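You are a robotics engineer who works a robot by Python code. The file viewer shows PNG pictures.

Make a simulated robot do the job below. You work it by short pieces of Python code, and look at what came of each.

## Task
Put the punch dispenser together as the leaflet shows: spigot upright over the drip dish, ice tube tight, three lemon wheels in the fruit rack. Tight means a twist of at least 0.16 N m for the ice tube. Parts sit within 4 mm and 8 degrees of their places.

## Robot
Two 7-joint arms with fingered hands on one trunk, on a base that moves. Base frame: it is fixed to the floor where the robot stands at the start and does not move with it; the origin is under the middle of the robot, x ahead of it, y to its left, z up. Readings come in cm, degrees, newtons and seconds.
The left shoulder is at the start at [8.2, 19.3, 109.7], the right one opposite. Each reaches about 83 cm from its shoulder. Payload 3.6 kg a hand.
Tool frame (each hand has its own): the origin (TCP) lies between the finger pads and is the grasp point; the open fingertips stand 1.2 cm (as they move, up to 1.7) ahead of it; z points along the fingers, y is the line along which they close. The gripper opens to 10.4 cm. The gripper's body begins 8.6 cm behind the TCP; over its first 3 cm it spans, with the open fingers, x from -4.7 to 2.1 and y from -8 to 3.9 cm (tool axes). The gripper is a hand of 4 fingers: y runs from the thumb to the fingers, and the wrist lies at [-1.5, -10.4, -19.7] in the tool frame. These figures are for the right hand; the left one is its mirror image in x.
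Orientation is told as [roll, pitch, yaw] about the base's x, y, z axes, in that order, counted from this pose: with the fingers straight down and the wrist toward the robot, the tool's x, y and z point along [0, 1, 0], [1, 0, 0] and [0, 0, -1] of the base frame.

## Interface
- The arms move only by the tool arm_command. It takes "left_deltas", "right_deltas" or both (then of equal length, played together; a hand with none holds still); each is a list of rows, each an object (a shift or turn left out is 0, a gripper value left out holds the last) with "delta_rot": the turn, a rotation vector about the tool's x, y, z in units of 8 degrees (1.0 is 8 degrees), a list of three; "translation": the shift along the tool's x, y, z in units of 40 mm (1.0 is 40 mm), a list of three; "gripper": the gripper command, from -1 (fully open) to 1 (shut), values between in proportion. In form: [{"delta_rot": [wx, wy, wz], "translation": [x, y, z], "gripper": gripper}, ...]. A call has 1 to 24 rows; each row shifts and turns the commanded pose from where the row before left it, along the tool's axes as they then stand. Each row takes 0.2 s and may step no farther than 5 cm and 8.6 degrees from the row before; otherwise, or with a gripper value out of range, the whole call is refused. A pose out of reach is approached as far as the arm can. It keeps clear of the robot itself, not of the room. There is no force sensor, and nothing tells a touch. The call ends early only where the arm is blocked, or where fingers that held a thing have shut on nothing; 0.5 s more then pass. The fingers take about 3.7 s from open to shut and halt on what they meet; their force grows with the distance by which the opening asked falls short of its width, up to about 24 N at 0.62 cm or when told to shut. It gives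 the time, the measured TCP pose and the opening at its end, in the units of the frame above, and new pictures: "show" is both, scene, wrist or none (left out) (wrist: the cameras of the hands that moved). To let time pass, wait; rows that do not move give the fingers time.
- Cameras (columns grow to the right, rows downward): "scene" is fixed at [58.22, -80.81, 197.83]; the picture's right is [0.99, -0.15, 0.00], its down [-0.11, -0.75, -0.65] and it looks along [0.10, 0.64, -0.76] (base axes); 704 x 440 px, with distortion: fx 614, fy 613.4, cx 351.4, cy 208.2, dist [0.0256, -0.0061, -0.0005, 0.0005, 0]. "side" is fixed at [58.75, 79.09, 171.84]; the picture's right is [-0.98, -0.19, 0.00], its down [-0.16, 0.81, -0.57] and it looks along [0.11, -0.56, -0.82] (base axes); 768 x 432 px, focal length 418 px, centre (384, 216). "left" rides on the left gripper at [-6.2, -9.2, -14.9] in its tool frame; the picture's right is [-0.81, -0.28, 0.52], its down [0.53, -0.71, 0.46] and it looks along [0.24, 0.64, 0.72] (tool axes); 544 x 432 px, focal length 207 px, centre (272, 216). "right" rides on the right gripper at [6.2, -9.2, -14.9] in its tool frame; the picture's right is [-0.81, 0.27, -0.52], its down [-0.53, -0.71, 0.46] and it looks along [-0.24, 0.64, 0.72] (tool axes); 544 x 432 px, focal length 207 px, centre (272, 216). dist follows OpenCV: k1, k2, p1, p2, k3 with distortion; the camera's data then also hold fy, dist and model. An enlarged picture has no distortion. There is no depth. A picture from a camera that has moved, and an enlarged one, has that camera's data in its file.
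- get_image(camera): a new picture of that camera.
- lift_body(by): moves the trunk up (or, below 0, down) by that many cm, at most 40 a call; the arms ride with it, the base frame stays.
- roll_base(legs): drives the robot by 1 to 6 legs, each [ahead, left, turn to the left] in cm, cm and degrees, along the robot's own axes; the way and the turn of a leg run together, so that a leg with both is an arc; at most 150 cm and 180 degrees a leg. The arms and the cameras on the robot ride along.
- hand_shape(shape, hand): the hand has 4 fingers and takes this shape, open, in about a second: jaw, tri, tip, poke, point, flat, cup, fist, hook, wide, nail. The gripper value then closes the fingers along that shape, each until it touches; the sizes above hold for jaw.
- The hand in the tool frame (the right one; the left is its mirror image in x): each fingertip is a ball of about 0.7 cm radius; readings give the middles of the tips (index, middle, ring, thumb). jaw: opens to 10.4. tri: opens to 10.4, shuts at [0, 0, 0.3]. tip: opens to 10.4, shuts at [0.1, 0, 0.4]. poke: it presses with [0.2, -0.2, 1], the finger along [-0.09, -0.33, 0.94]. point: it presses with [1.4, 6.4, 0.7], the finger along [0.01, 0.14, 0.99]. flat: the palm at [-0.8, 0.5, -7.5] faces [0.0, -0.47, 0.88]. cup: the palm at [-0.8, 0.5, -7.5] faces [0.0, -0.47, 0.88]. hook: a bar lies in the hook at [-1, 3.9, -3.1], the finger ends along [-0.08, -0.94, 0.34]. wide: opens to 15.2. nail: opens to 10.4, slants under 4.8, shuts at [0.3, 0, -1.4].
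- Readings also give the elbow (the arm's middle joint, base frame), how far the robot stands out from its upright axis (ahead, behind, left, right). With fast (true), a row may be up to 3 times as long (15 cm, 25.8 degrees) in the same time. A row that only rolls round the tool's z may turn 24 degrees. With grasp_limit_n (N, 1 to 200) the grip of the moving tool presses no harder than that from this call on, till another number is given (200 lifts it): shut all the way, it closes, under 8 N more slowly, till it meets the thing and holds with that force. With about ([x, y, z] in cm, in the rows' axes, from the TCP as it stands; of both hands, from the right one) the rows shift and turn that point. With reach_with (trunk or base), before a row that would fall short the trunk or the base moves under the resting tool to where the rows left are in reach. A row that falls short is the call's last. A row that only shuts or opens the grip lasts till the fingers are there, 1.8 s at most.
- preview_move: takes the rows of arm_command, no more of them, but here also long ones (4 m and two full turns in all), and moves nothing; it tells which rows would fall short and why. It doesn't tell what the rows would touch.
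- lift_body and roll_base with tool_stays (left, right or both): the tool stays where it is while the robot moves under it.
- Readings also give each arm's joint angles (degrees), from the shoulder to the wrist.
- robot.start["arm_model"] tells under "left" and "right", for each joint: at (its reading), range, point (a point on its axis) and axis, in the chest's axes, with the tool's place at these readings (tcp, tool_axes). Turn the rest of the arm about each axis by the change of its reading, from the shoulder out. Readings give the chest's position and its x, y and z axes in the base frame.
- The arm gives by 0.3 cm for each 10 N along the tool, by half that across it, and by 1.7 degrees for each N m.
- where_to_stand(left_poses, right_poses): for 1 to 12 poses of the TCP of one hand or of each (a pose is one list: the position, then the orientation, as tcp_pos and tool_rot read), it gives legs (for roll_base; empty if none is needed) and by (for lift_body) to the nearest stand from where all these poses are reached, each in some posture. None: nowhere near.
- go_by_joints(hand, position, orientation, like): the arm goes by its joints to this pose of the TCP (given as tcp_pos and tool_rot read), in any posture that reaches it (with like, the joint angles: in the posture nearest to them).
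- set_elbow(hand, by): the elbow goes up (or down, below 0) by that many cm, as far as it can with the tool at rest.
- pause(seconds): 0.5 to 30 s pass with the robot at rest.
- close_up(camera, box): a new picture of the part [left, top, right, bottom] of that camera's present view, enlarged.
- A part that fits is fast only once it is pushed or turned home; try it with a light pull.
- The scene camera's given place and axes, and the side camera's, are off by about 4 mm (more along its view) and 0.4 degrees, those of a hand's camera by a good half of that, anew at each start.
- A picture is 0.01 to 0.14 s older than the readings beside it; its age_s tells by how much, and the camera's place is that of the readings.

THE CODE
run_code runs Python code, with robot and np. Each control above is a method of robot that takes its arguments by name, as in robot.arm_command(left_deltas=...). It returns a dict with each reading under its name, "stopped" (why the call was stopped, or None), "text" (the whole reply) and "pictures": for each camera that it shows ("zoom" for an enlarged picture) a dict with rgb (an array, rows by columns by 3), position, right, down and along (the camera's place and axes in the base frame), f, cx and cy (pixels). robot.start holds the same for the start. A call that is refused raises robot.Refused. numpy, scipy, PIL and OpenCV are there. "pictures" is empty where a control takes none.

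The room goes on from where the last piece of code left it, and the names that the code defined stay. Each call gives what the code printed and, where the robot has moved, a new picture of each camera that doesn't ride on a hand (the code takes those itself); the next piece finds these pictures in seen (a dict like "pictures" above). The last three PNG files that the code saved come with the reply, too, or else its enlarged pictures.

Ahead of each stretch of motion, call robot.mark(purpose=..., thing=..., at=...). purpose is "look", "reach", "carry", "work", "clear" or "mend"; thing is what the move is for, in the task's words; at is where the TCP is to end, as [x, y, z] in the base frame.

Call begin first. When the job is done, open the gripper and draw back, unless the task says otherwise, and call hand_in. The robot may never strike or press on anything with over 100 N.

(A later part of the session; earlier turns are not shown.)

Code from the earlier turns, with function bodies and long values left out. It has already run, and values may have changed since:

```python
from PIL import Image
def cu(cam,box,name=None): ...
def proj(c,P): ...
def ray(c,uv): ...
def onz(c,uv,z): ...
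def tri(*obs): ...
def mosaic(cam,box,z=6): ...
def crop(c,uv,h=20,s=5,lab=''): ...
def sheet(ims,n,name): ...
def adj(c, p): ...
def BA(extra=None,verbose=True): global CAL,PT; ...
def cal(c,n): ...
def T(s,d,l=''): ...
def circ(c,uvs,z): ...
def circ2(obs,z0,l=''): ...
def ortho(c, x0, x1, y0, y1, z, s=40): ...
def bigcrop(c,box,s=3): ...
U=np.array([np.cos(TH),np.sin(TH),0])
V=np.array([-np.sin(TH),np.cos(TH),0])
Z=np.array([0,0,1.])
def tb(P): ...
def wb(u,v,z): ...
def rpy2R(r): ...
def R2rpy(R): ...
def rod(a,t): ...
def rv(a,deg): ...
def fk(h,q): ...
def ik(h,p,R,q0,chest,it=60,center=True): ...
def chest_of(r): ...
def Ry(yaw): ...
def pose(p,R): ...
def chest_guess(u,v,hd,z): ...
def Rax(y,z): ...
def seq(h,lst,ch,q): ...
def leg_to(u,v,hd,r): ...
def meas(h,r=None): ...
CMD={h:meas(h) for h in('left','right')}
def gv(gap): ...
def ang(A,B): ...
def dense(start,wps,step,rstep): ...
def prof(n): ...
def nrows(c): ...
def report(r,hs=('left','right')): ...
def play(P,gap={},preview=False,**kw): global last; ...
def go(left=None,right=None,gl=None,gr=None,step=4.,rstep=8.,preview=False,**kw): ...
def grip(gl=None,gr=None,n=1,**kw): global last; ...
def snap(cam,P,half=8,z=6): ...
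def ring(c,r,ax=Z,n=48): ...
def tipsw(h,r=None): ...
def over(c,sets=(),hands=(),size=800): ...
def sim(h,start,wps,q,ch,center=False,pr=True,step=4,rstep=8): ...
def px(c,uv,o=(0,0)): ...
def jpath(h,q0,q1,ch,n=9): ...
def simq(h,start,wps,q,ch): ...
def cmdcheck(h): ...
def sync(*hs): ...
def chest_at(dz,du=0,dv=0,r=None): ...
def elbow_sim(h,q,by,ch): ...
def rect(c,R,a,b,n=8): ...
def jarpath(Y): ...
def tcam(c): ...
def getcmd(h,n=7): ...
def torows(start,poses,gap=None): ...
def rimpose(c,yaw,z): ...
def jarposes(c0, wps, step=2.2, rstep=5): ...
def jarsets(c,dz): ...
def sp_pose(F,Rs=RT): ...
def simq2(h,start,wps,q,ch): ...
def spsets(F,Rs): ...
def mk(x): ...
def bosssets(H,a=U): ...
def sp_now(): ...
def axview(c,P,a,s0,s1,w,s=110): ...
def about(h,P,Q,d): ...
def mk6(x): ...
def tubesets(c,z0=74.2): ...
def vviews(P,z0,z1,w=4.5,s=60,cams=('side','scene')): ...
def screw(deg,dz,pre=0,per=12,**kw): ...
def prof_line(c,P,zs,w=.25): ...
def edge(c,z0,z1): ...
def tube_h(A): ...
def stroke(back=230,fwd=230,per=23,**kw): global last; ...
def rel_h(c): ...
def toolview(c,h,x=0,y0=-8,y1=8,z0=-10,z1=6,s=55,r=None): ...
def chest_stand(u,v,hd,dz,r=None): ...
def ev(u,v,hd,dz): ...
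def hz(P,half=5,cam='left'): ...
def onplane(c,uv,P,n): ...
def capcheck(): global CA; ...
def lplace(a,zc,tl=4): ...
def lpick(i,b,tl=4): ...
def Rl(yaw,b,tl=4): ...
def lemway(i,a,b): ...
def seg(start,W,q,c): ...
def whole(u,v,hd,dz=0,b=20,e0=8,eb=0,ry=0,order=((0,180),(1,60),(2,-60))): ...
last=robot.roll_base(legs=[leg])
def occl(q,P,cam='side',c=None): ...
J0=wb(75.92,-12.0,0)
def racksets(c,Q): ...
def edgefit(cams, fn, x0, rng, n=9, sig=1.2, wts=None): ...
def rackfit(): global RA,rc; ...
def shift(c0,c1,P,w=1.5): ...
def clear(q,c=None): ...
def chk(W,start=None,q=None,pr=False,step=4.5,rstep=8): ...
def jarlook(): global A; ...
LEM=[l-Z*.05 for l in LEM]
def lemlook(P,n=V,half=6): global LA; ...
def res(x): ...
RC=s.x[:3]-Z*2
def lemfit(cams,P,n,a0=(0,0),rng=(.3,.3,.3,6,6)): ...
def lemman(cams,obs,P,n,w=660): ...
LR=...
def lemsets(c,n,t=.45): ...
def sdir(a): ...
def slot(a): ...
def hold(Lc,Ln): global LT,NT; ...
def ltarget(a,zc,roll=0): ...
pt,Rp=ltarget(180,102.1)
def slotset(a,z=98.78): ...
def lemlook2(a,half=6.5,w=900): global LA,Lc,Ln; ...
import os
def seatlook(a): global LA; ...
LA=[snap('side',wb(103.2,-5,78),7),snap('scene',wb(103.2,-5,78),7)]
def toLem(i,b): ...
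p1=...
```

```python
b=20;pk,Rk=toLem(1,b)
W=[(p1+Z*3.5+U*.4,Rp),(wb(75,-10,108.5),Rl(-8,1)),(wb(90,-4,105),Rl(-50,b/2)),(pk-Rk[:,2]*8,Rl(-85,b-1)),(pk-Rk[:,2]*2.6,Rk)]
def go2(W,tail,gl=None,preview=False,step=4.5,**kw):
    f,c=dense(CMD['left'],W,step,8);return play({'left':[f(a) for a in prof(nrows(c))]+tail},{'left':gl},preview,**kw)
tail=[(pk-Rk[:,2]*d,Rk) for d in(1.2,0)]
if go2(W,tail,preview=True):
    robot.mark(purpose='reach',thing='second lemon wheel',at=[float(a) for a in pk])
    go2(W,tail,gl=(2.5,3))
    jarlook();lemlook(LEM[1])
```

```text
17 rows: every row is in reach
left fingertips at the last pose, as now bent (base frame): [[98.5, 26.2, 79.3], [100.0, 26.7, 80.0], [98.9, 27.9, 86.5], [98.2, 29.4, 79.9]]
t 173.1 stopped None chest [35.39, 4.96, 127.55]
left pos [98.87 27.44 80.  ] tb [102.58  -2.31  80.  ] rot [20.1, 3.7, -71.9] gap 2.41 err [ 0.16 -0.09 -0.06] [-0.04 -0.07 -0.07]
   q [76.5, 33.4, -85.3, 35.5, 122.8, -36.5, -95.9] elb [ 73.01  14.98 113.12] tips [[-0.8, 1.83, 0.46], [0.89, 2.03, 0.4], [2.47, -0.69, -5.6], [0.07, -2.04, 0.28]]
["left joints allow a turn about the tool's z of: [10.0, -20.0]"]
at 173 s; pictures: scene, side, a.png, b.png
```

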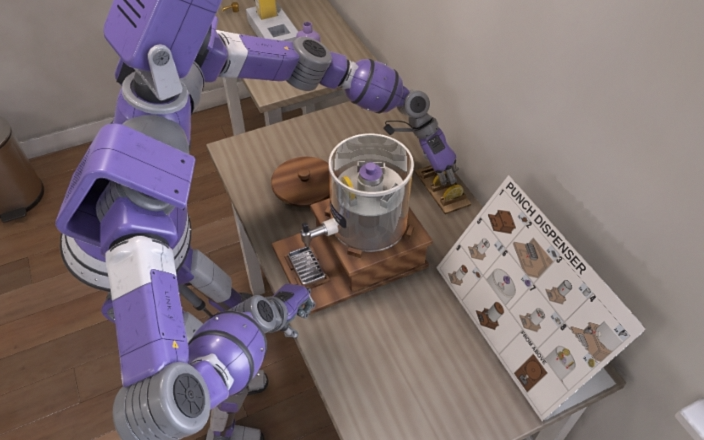

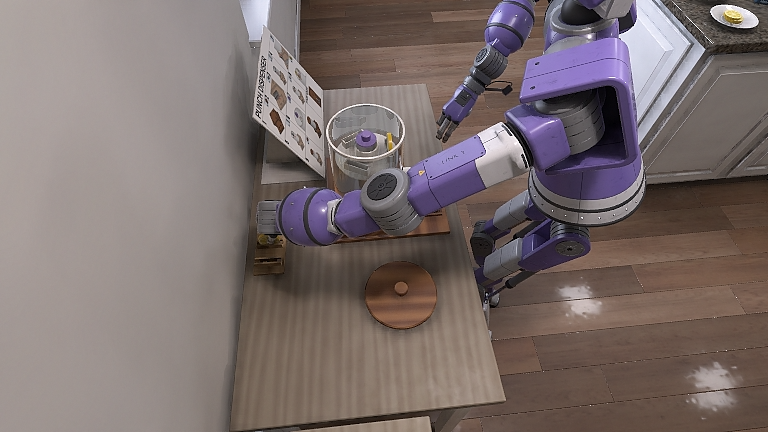

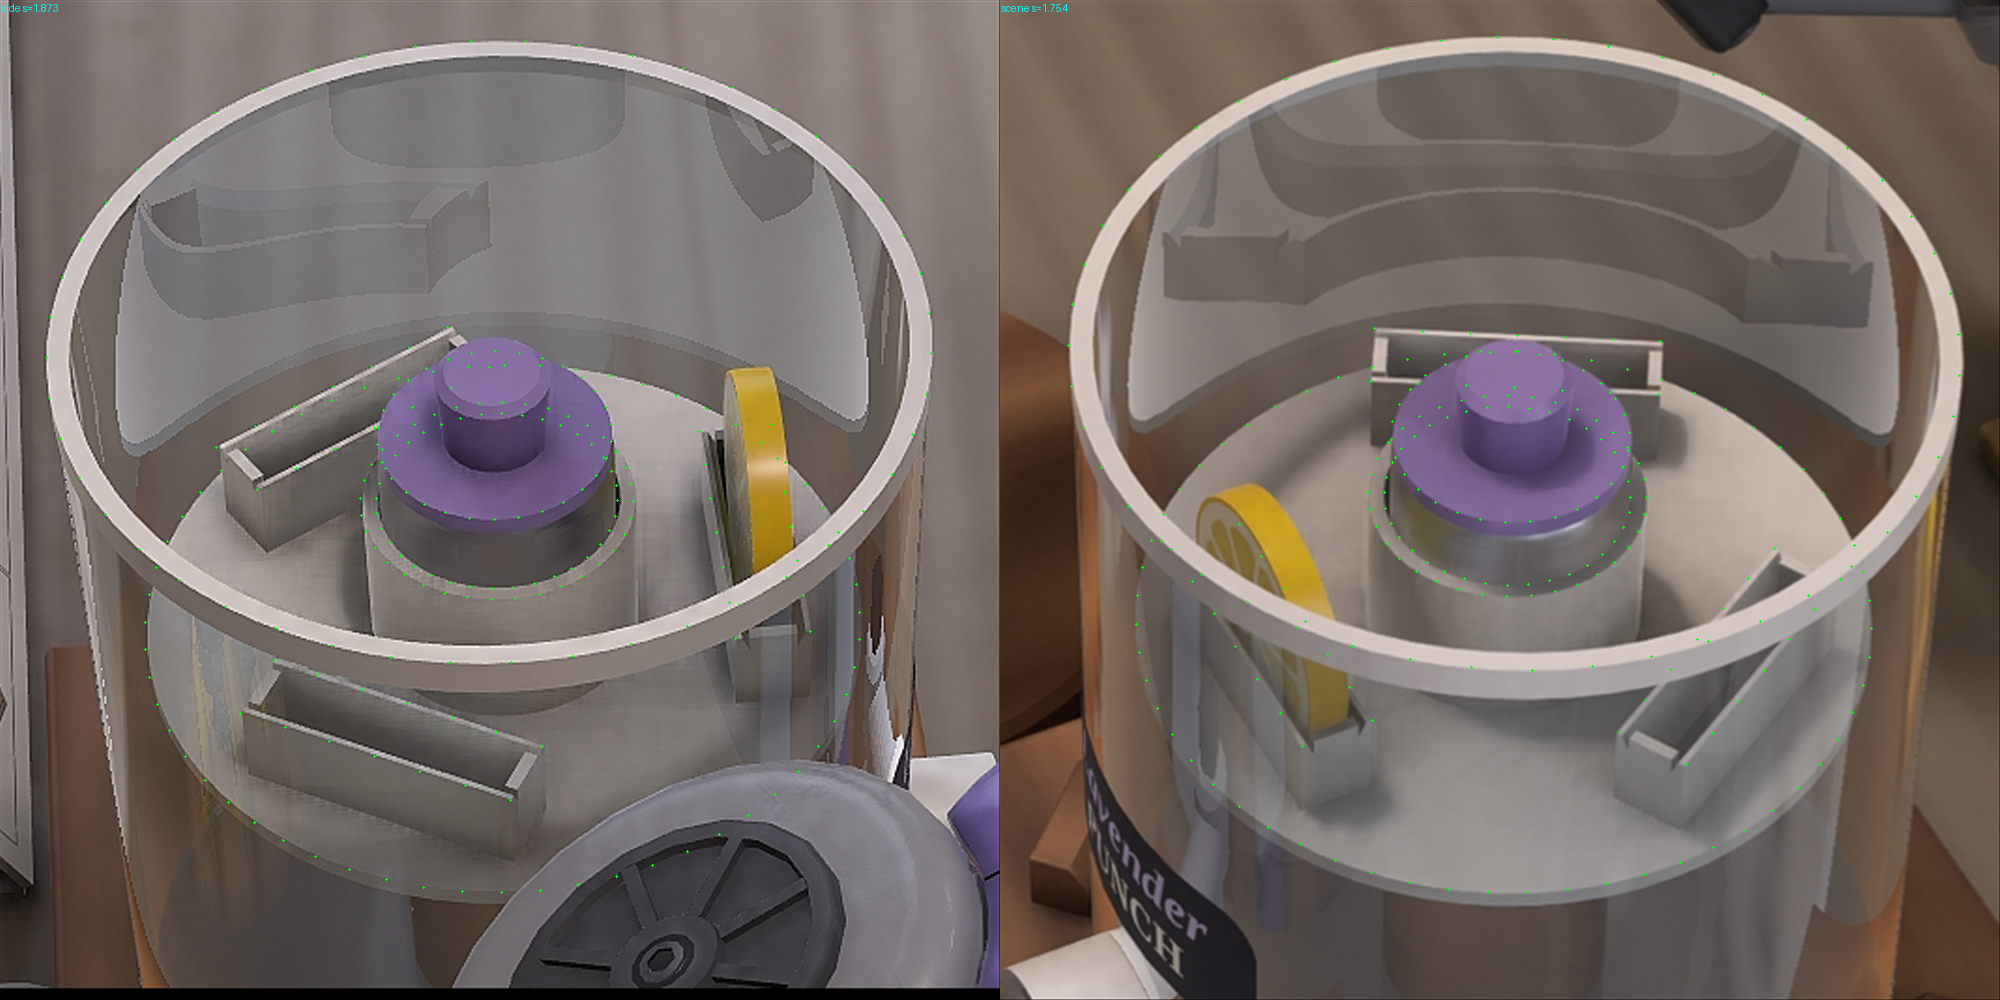

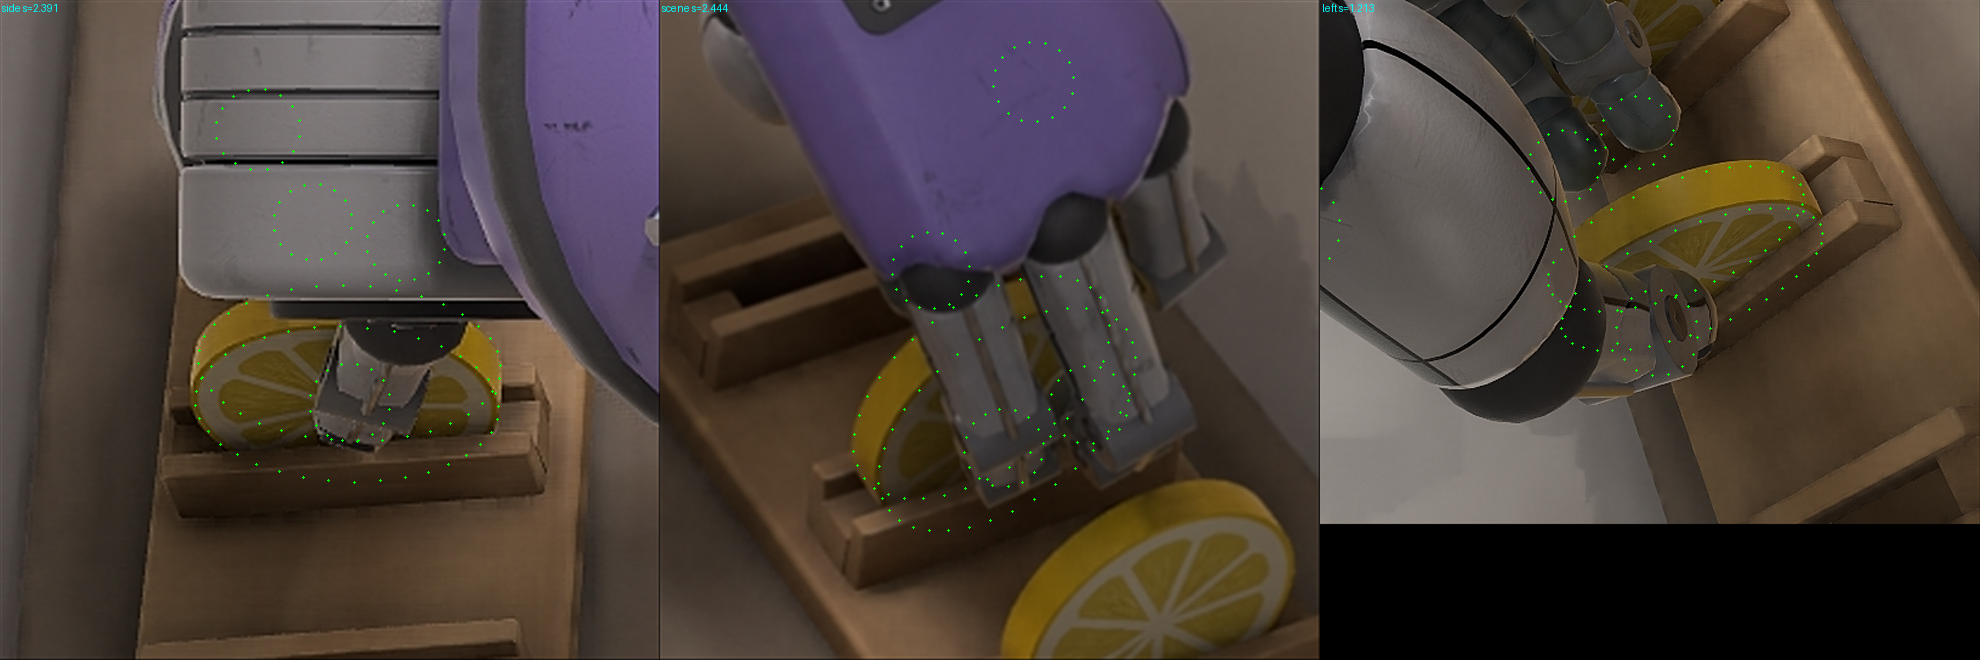

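```python
RYAW=.8;RC=RC-U*.04
grip(gl=0,grasp_limit_n=6)
p1=CMD['left'][0]
robot.mark(purpose='carry',thing='second lemon wheel',at=[float(a) for a in ltarget(60,100.2)[0]])
if .2<last['left_finger_gap']<1.2:
    play({'left':[(p1+Z*d,Rk) for d in(.4,1.2,2.2,3.4)]})
    p,R=CMD['left'];P=p+R@LT;lemlook(P,R@NT)
    sheet([over(c,lemsets(P,R@NT),size=660) for c in LA],3,'b.png')
```

```text
t 174.8 stopped None chest [35.36, 4.96, 127.56]
left pos [98.84 27.42 80.04] tb [102.55  -2.32  80.04] rot [20.0, 3.7, -71.9] gap 0.0 err [ 0.13 -0.11 -0.02] [-0.07  0.02 -0.07]
   q [76.5, 33.5, -85.5, 35.9, 122.6, -36.3, -95.4] elb [ 72.86  15.04 112.97] tips [[-0.99, 0.75, 0.47], [0.83, 0.91, 0.35], [2.54, -0.68, -6.03], [0.05, -1.14, 0.36]]
["left joints allow a turn about the tool's z of: [10.0, -20.0]"]
at 175 s; pictures: scene, side
```

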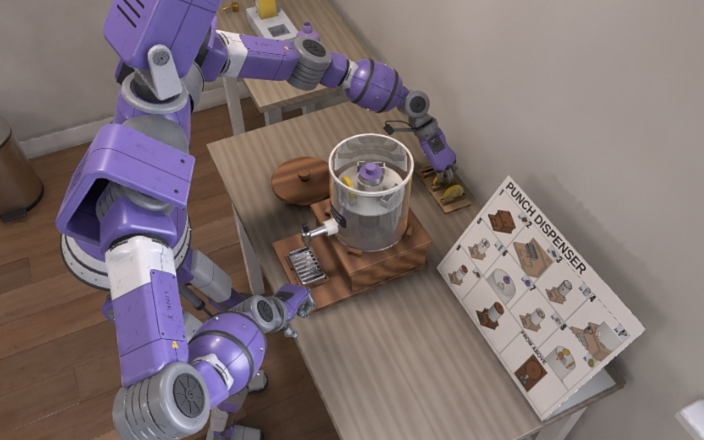

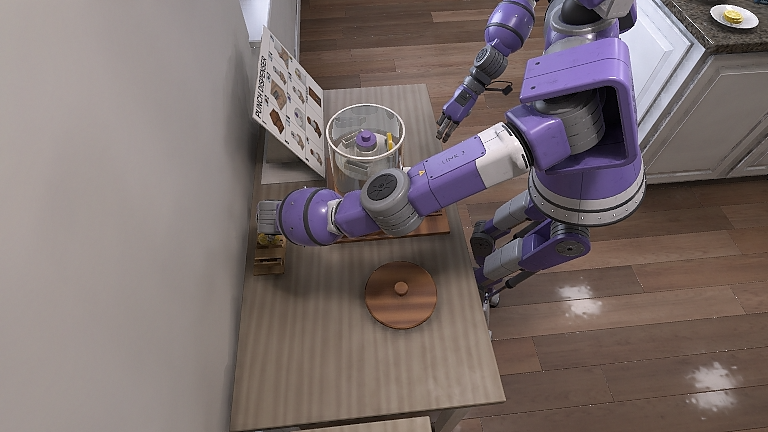

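```python
lemlook(LEM[1])
sheet([over(c,lemsets(LEM[1],V),size=660) for c in LA],3,'b.png');Image.fromarray(over(hz(LEM[1]+Z*2,3),size=900)).save('a.png')
```

```text
at 175 s; pictures: b.png, a.png
```

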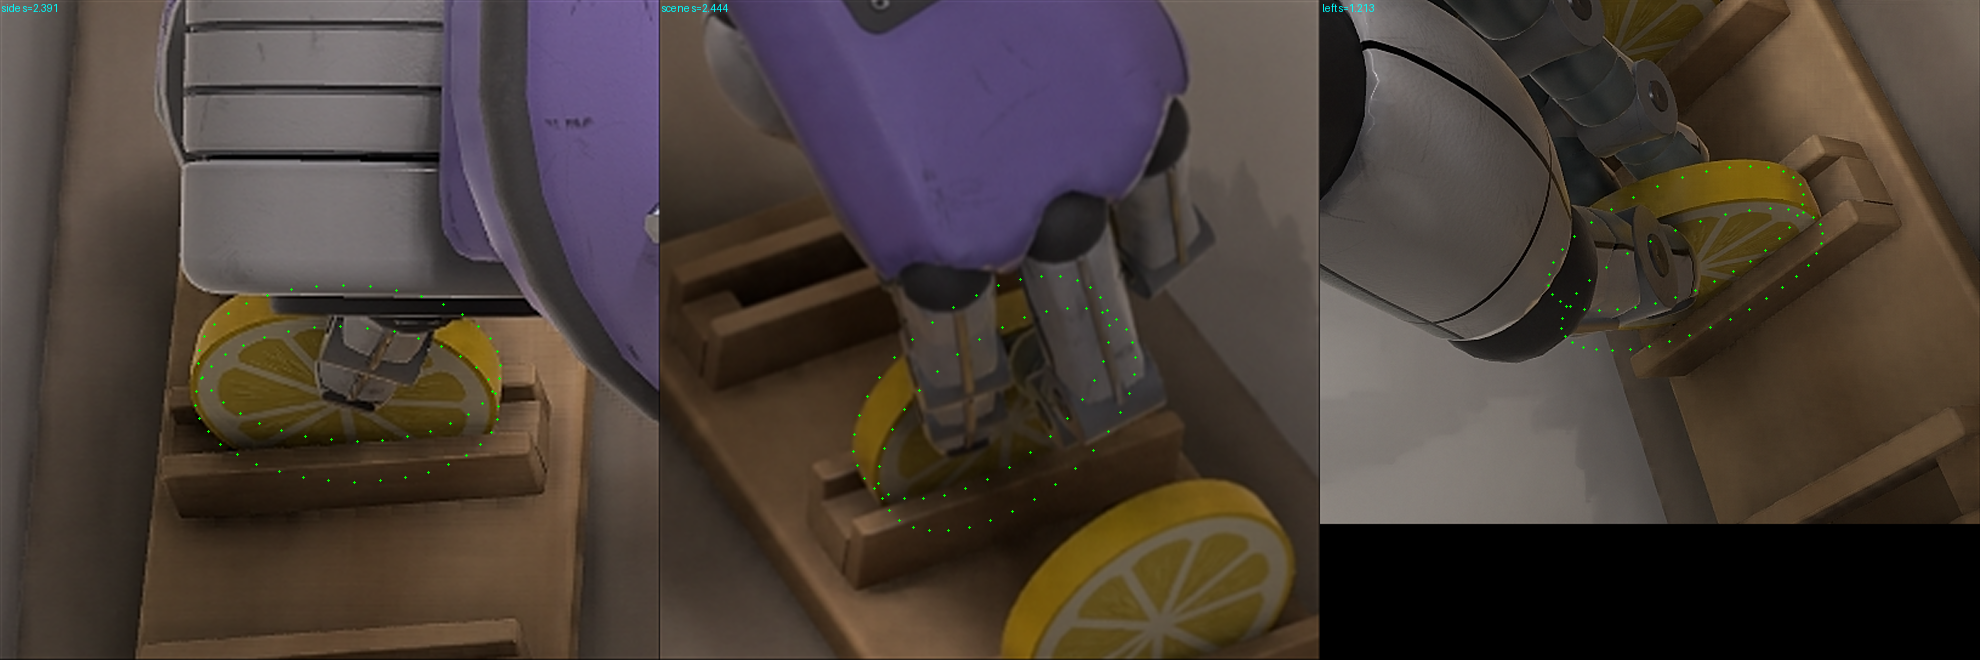

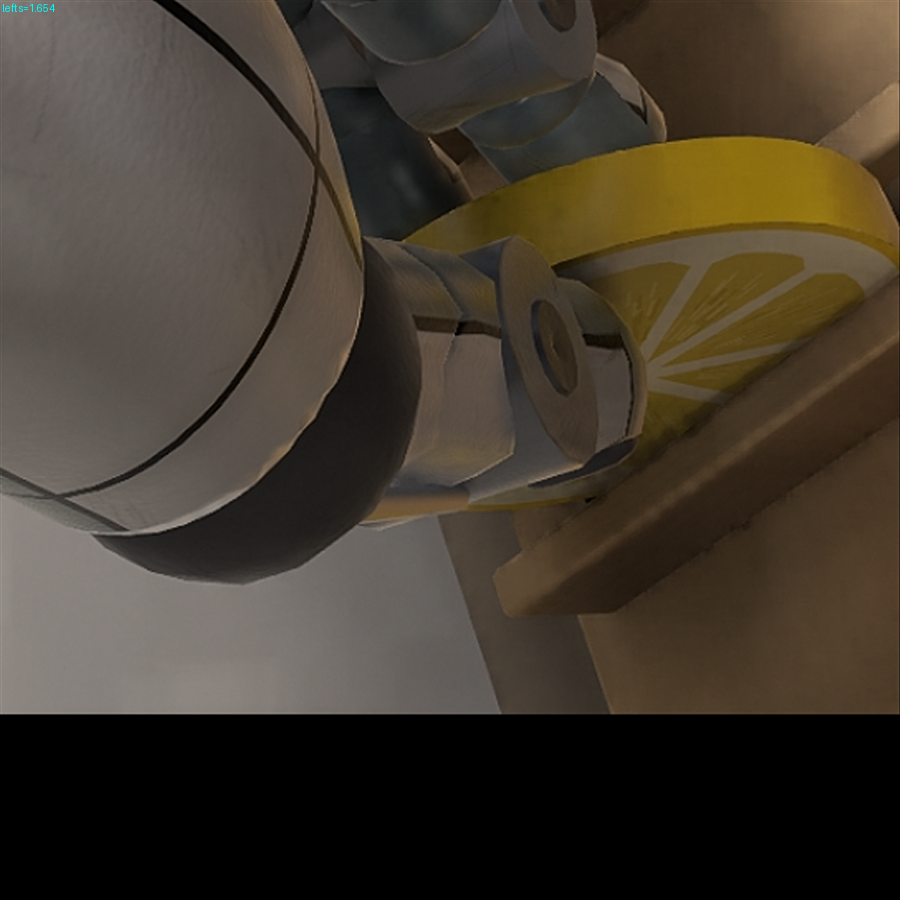

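```python
play({'left':[(p1+Z*d,Rk) for d in(.4,1.2,2.2,3.4)]})
p,R=CMD['left'];P=p+R@[0,.05,2.38];lemlook(P,V)
sheet([over(c,lemsets(P,V),size=660) for c in LA],3,'b.png')
```

```text
t 176.1 stopped None chest [35.39, 4.96, 127.53]
left pos [98.68 27.75 83.42] tb [102.49  -1.96  83.42] rot [20.2, 3.9, -71.8] gap 0.0 err [-0.03  0.22 -0.04] [ 0.18 -0.1   0.02]
   q [82.2, 39.6, -92.8, 47.0, 121.7, -34.2, -87.1] elb [ 73.33  17.87 116.15] tips [[-0.99, 0.64, 0.56], [0.83, 0.91, 0.35], [2.51, -0.42, -6.61], [0.05, -1.14, 0.36]]
["left joints allow a turn about the tool's z of: [20.0, -20.0]"]
at 176 s; pictures: scene, side, b.png
```

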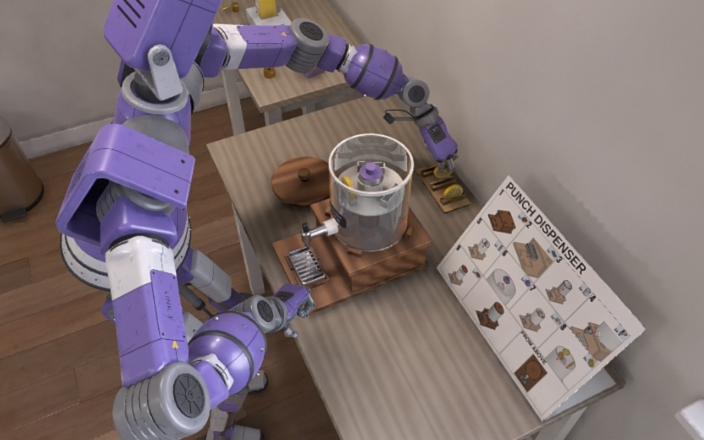

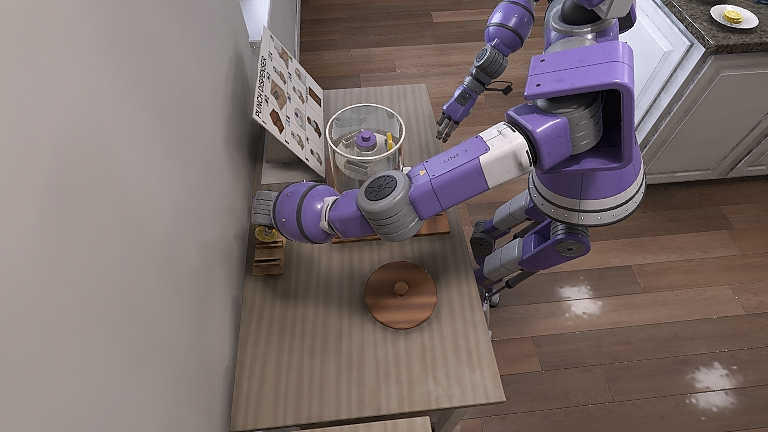

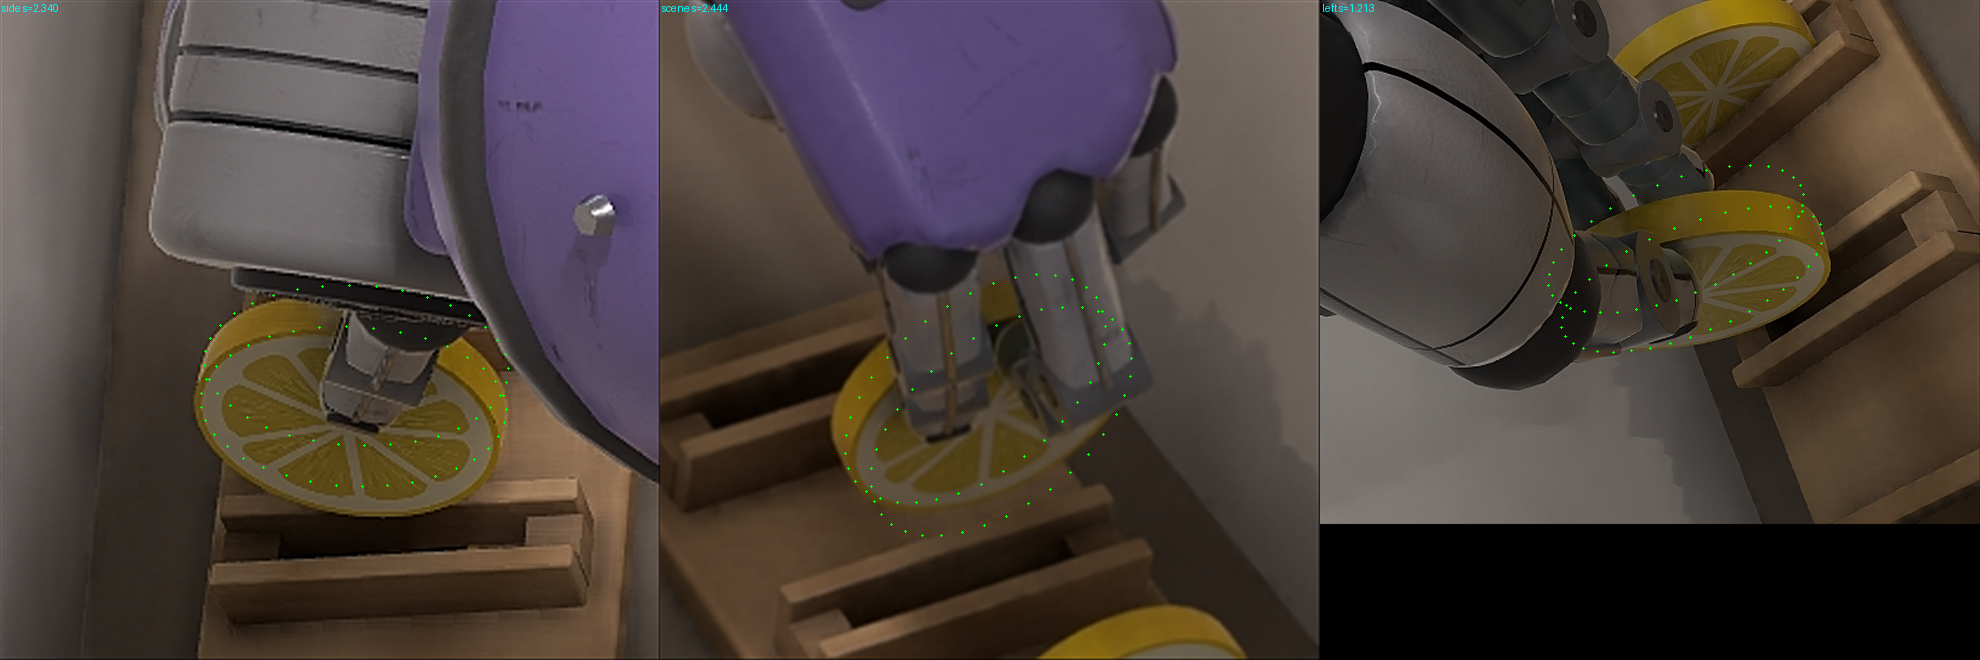

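```python
ob=[(0,1,[(194,400),(207,445),(260,490),(320,511),(390,516),(450,502),(495,465),(490,410),(440,368),(320,334),(265,335),(215,357)]),(0,-1,[(208,338),(245,308),(275,301),(470,342),(500,380)]),
(1,1,[(854,460),(875,497),(925,509),(985,499),(1040,473),(1100,428),(890,392)]),(1,-1,[(832,420),(850,375),(885,343)]),
(2,1,[(1830,265),(1810,238),(1750,228),(1700,232),(1810,300),(1750,330),(1690,346)]),(2,-1,[(1745,190),(1680,195),(1610,215),(1795,198)])]
Lc,Ln=lemman(LA,ob,P,V)
```

```text
lemon [103.37  -1.69  81.17] normal yaw 83.9 elev 6.6 res 4.0 bias [ 0.15 -0.29 -0.27]
in tool [ 0.08 -0.31  2.49] [ 0.14 -0.99 -0.  ]
at 176 s; pictures: c.png
```

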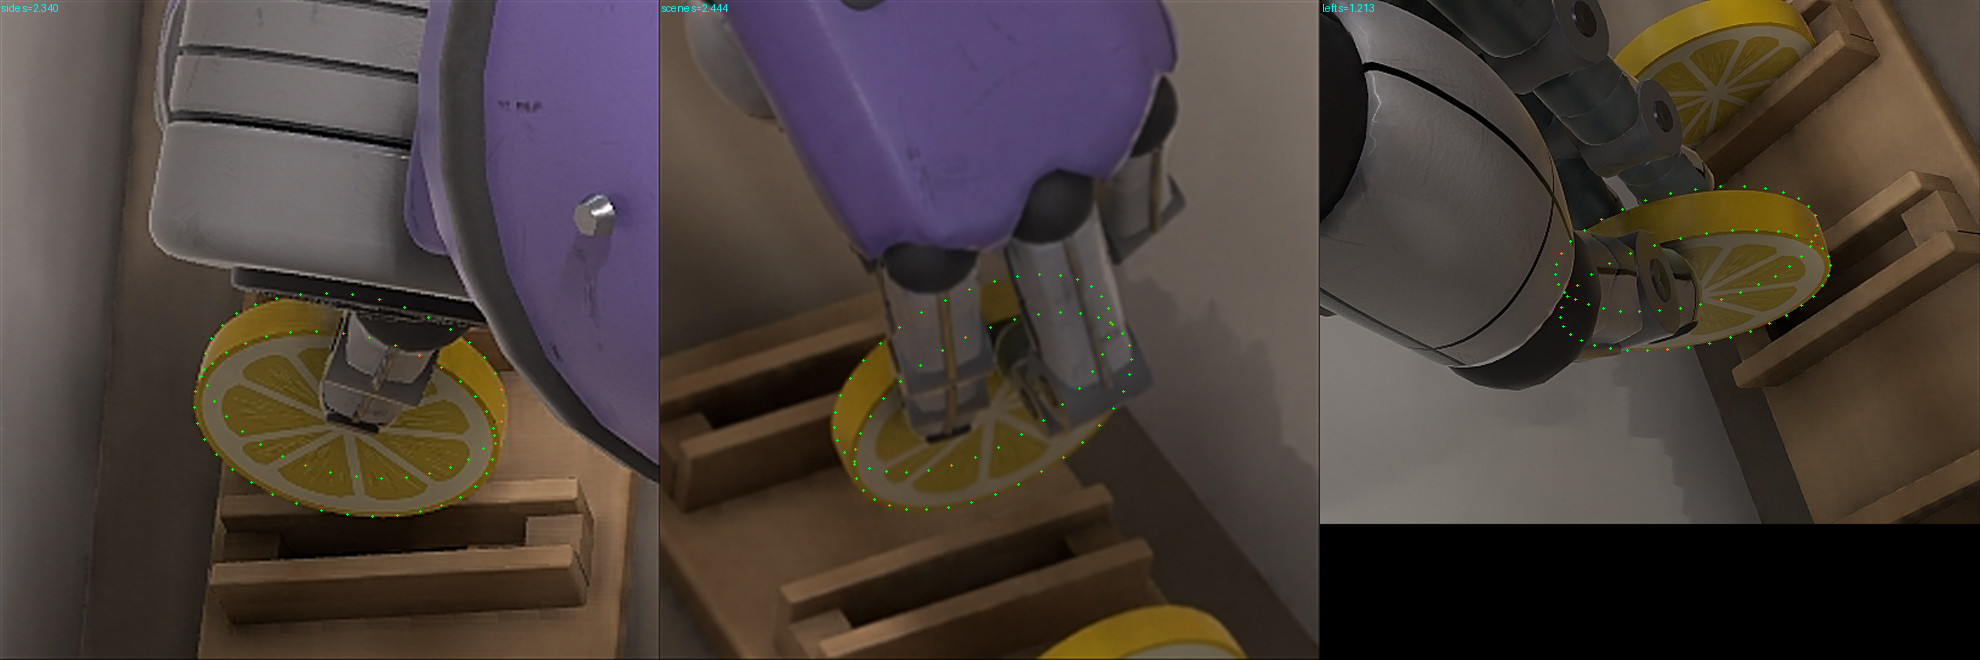

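```python
hold(Lc,Ln);LT=np.array([.08,-.24,2.46])
pt,Rp=ltarget(60,102.0);print(tb(pt),R2rpy(Rp))
W=[(wb(95,-2.5,103),Rl(-98,b*.6)),(wb(85.5,-4.5,111.7),Rl(-106,3,2)),(pt+Z*6+U*.9+V*.3,Rp),(pt+Z*2,Rp),(pt,Rp)]
chk(W)
f,c=dense(CMD['left'],W,4.5,8)
for a in prof(nrows(c)):
    p,R=f(a);Q=np.vstack(lemsets(p+R@LT,R@NT));rr=np.linalg.norm((Q-J0)[:,:2],axis=1);print(np.round(tb(p),1),round(np.hypot(rr-8.8,np.maximum(Q[:,2]-105,0)).min(),1))
if go(left=W+[(pt-Z*2,Rp)],preview=True):
    go(left=W,step=4.5)
    lemlook2(60)
```

```text
[ 78.43  -7.31 104.46] [ -0.02  -0.18 -94.47]
12 rows; end [ 111.   61. -101.  108.  118.  -56.  -51.] min [  85.   42. -101.   52.  113.  -67.  -83.] max [119.  61. -95. 108. 122. -35. -49.] (np.float64(6.6), 'heel-wall')
[102.1  -2.1  85.6] 17.6
[101.1  -2.1  89.8] 16.7
[99.7 -2.1 93.9] 15.4
[97.9 -2.2 97.8] 13.7
[ 95.9  -2.4 101.6] 11.8
[ 93.5  -2.7 105.2] 9.6
[ 90.8  -3.2 108.6] 7.2
[ 87.5  -4.  111.2] 4.9
[ 83.4  -5.3 111.6] 1.9
[ 79.6  -6.9 110.6] 1.8
[ 78.4  -7.3 106.6] 2.2
[ 78.4  -7.3 104.5] 2.2
14 rows: every row is in reach
left fingertips at the last pose, as now bent (base frame): [[76.2, 15.2, 101.9], [78.0, 14.8, 102.0], [79.7, 16.1, 109.0], [77.3, 16.8, 102.0]]
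t 178.9 stopped None chest [35.4, 4.95, 127.55]
left pos [ 77.18  15.75 104.42] tb [ 78.44  -7.23 104.42] rot [0.1, 0.0, -94.4] gap 0.0 err [-0.01  0.08 -0.04] [ 0.17 -0.14  0.07]
   q [110.4, 61.2, -99.9, 108.4, 117.4, -56.5, -50.6] elb [ 71.51  27.75 127.56] tips [[-0.99, 0.64, 0.56], [0.83, 0.91, 0.35], [2.51, -0.42, -6.61], [-0.17, -1.11, 0.43]]
["left joints allow a turn about the tool's z of: [150.0, -180.0]"]
at 179 s; pictures: scene, side, a.png, b.png
```

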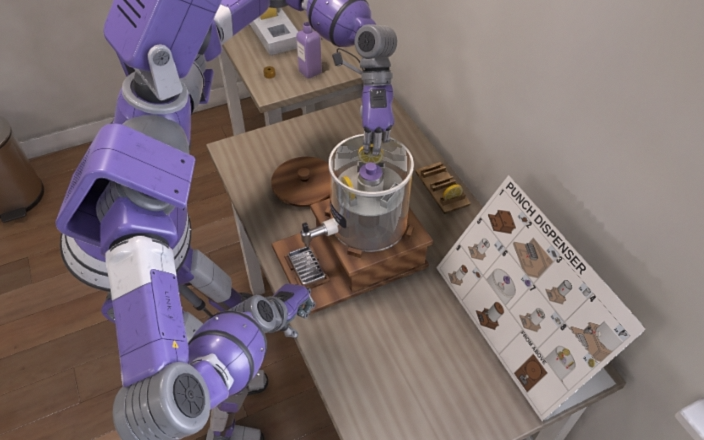

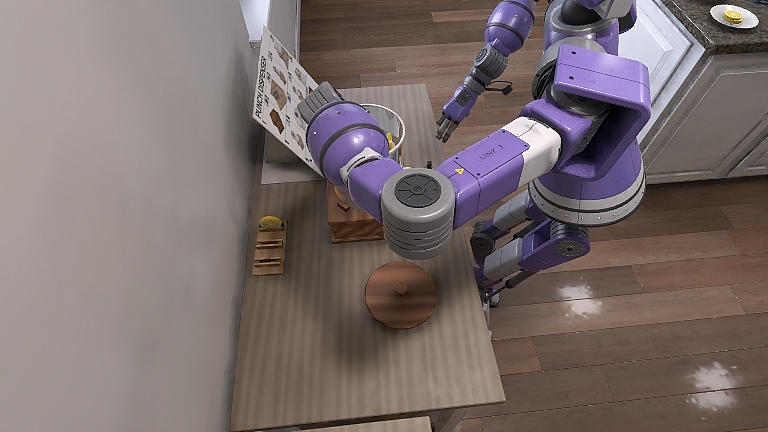

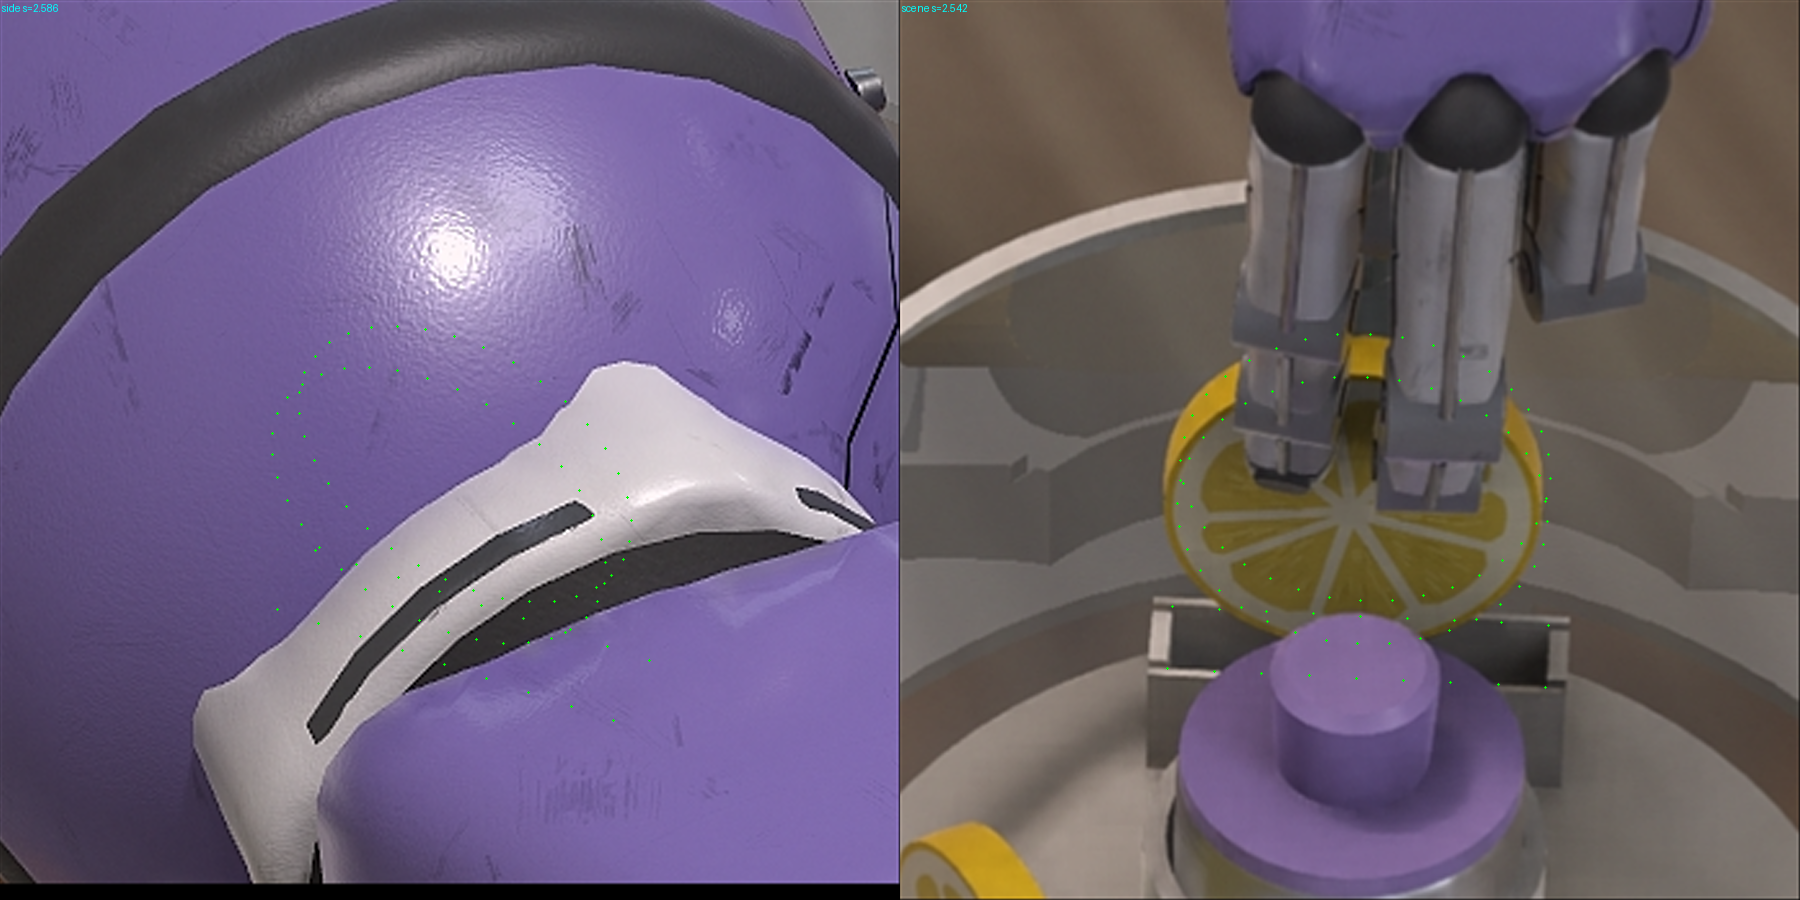

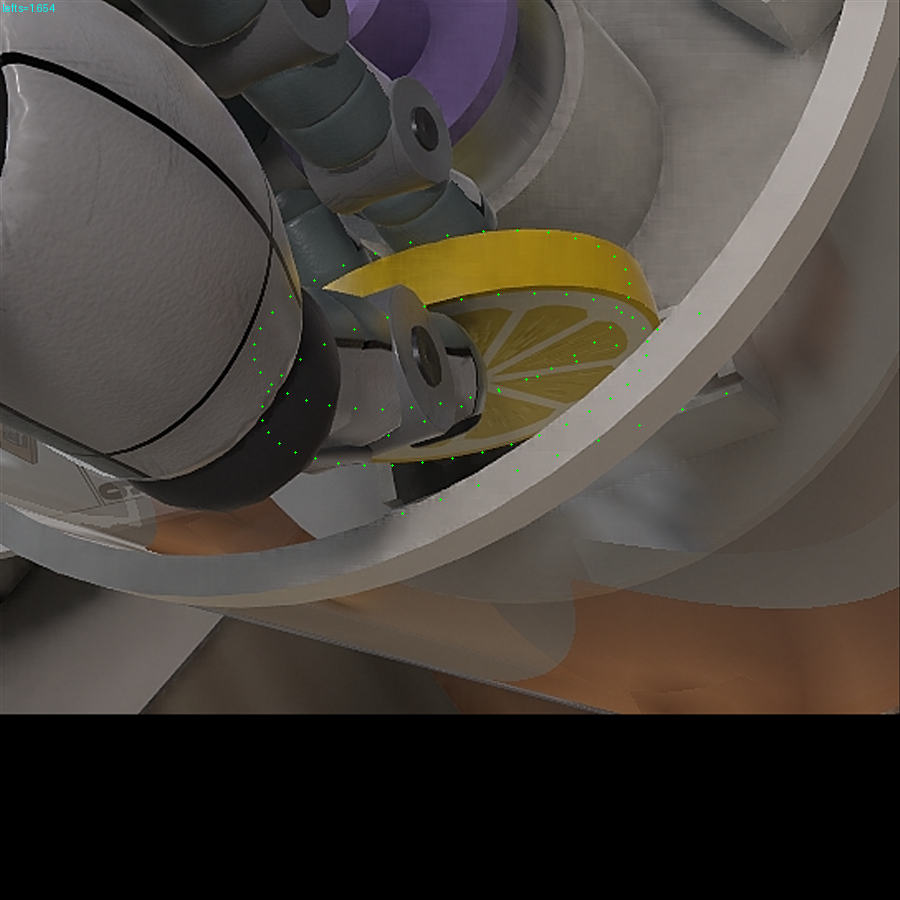

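```python
n=sdir(60);t=np.cross(Z,n)
play({'left':[(pt-Z*d-t*.1,Rp) for d in(.45,.9,1.3,1.65)]})
lemlook2(60)
sheet([over(LA[1],lemsets(Lc,Ln)+slotset(60)+[ring(J0+Z*105,8.55)],size=900),over(LA[2],lemsets(Lc,Ln)+slotset(60),size=900)],2,'a.png');os.remove('b.png')
```

```text
t 180.1 stopped None chest [35.39, 4.96, 127.55]
left pos [ 77.44  15.59 102.72] tb [ 78.64  -7.46 102.72] rot [0.1, -0.1, -94.4] gap 0.0 err [ 0.15 -0.06 -0.09] [ 0.07 -0.13  0.07]
   q [108.4, 60.5, -100.2, 107.5, 116.6, -55.0, -51.5] elb [ 71.39  27.55 126.96] tips [[-0.99, 0.64, 0.56], [0.83, 0.91, 0.35], [2.51, -0.42, -6.61], [-0.17, -1.11, 0.43]]
["left joints allow a turn about the tool's z of: [150.0, -180.0]"]
at 180 s; pictures: scene, side, a.png
```

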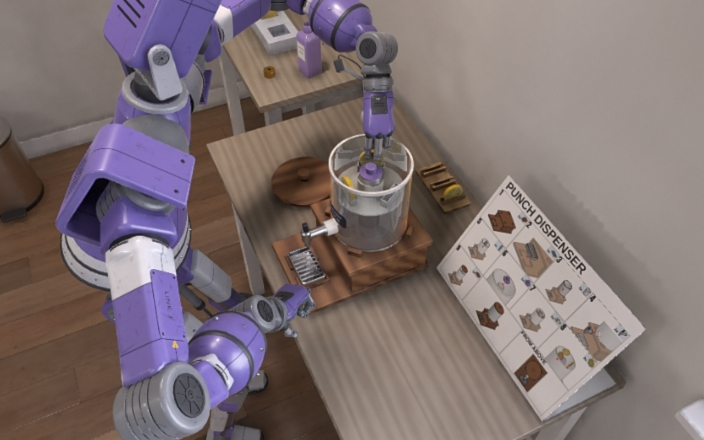

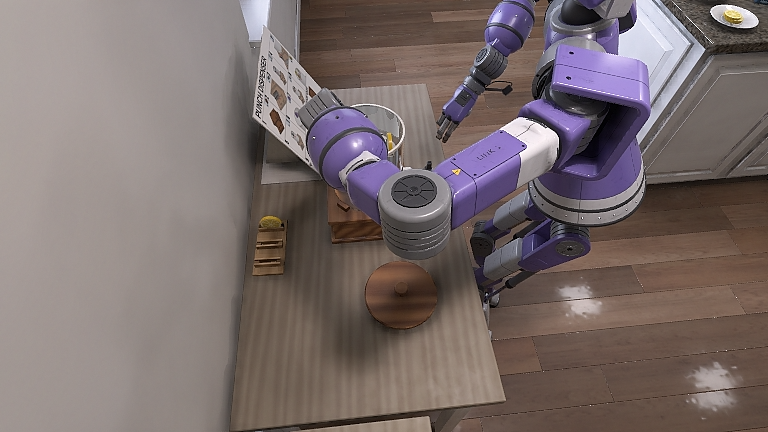

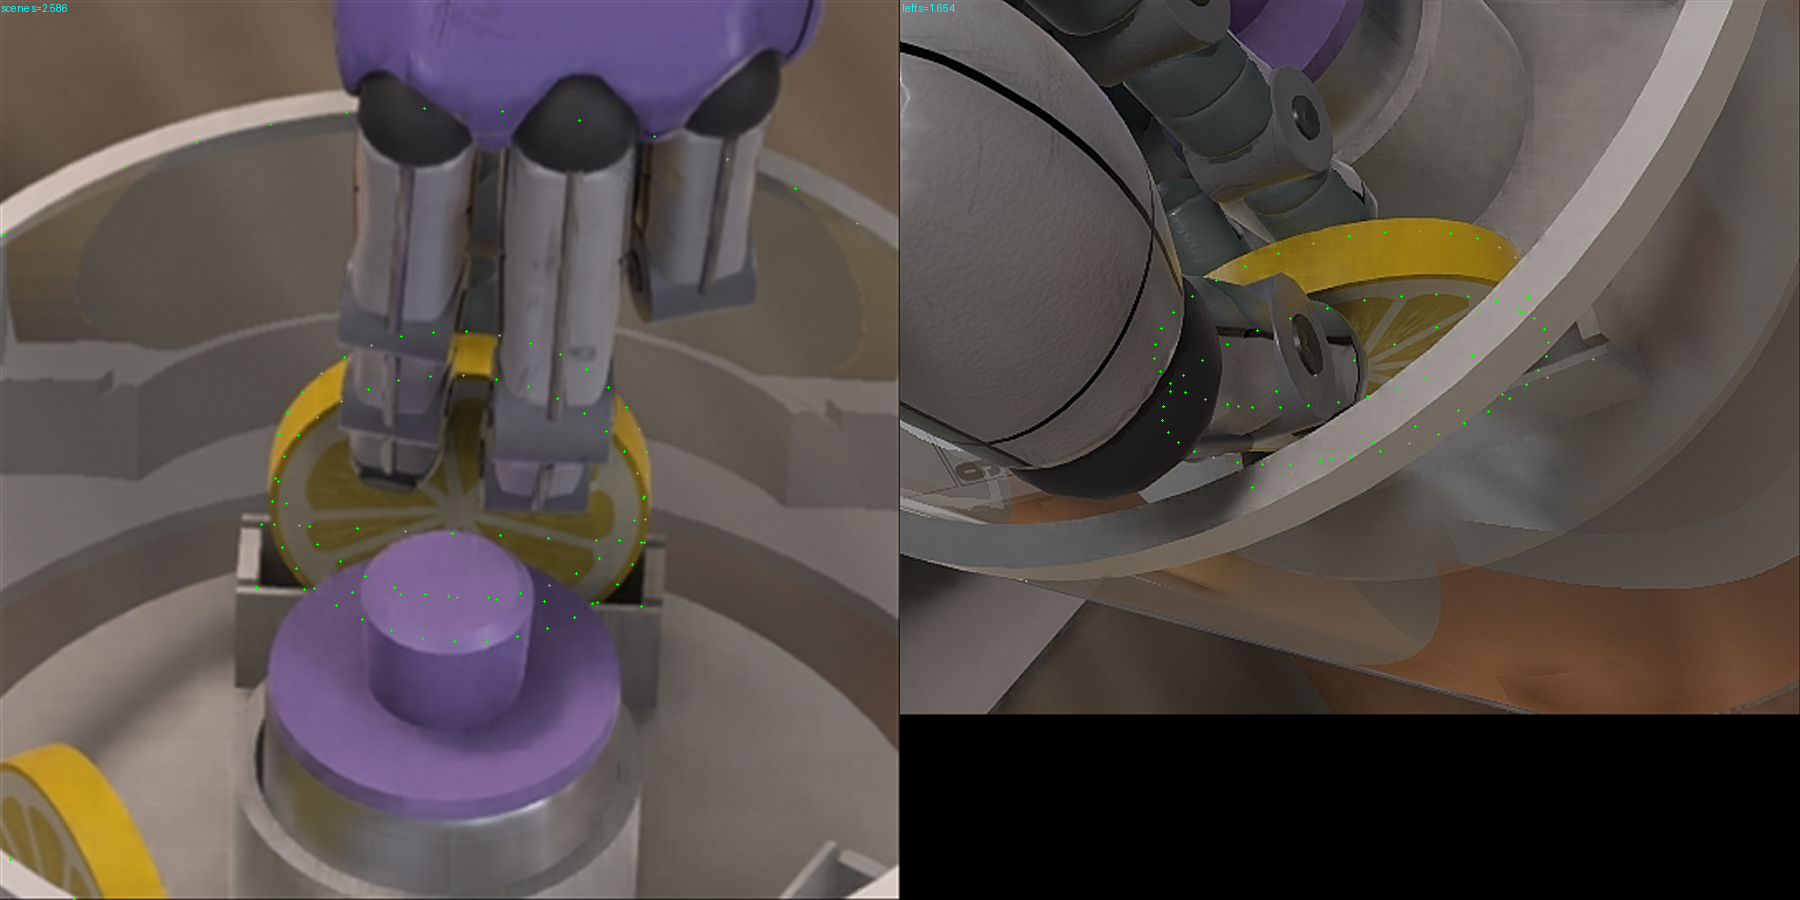

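```python
p1=CMD['left'][0]
robot.mark(purpose='clear',thing='second lemon wheel',at=[float(a) for a in p1+Z*5])
play({'left':[(p1-n*.15,Rp)]*3},{'left':1.35})
seatlook(60)
B_=[snap('side',LEM[2],5),snap('scene',LEM[2],5)]
sheet([over(c,lemsets(LEM[2],V),size=600) for c in B_],2,'b.png')
```

```text
t 181.2 stopped None chest [35.38, 4.92, 127.55]
left pos [ 77.28  15.49 102.68] tb [ 78.46  -7.51 102.68] rot [0.1, -0.1, -94.4] gap 1.11 err [ 0.02 -0.01 -0.13] [ 0.07 -0.13  0.07]
   q [108.4, 60.4, -100.2, 107.7, 116.4, -54.9, -51.2] elb [ 71.32  27.71 127.15] tips [[-0.99, 1.57, 0.52], [0.77, 1.48, 0.44], [2.52, -0.57, -6.03], [-0.14, -1.46, 0.31]]
["left joints allow a turn about the tool's z of: [150.0, -180.0]"]
at 181 s; pictures: scene, side, a.png, b.png
```

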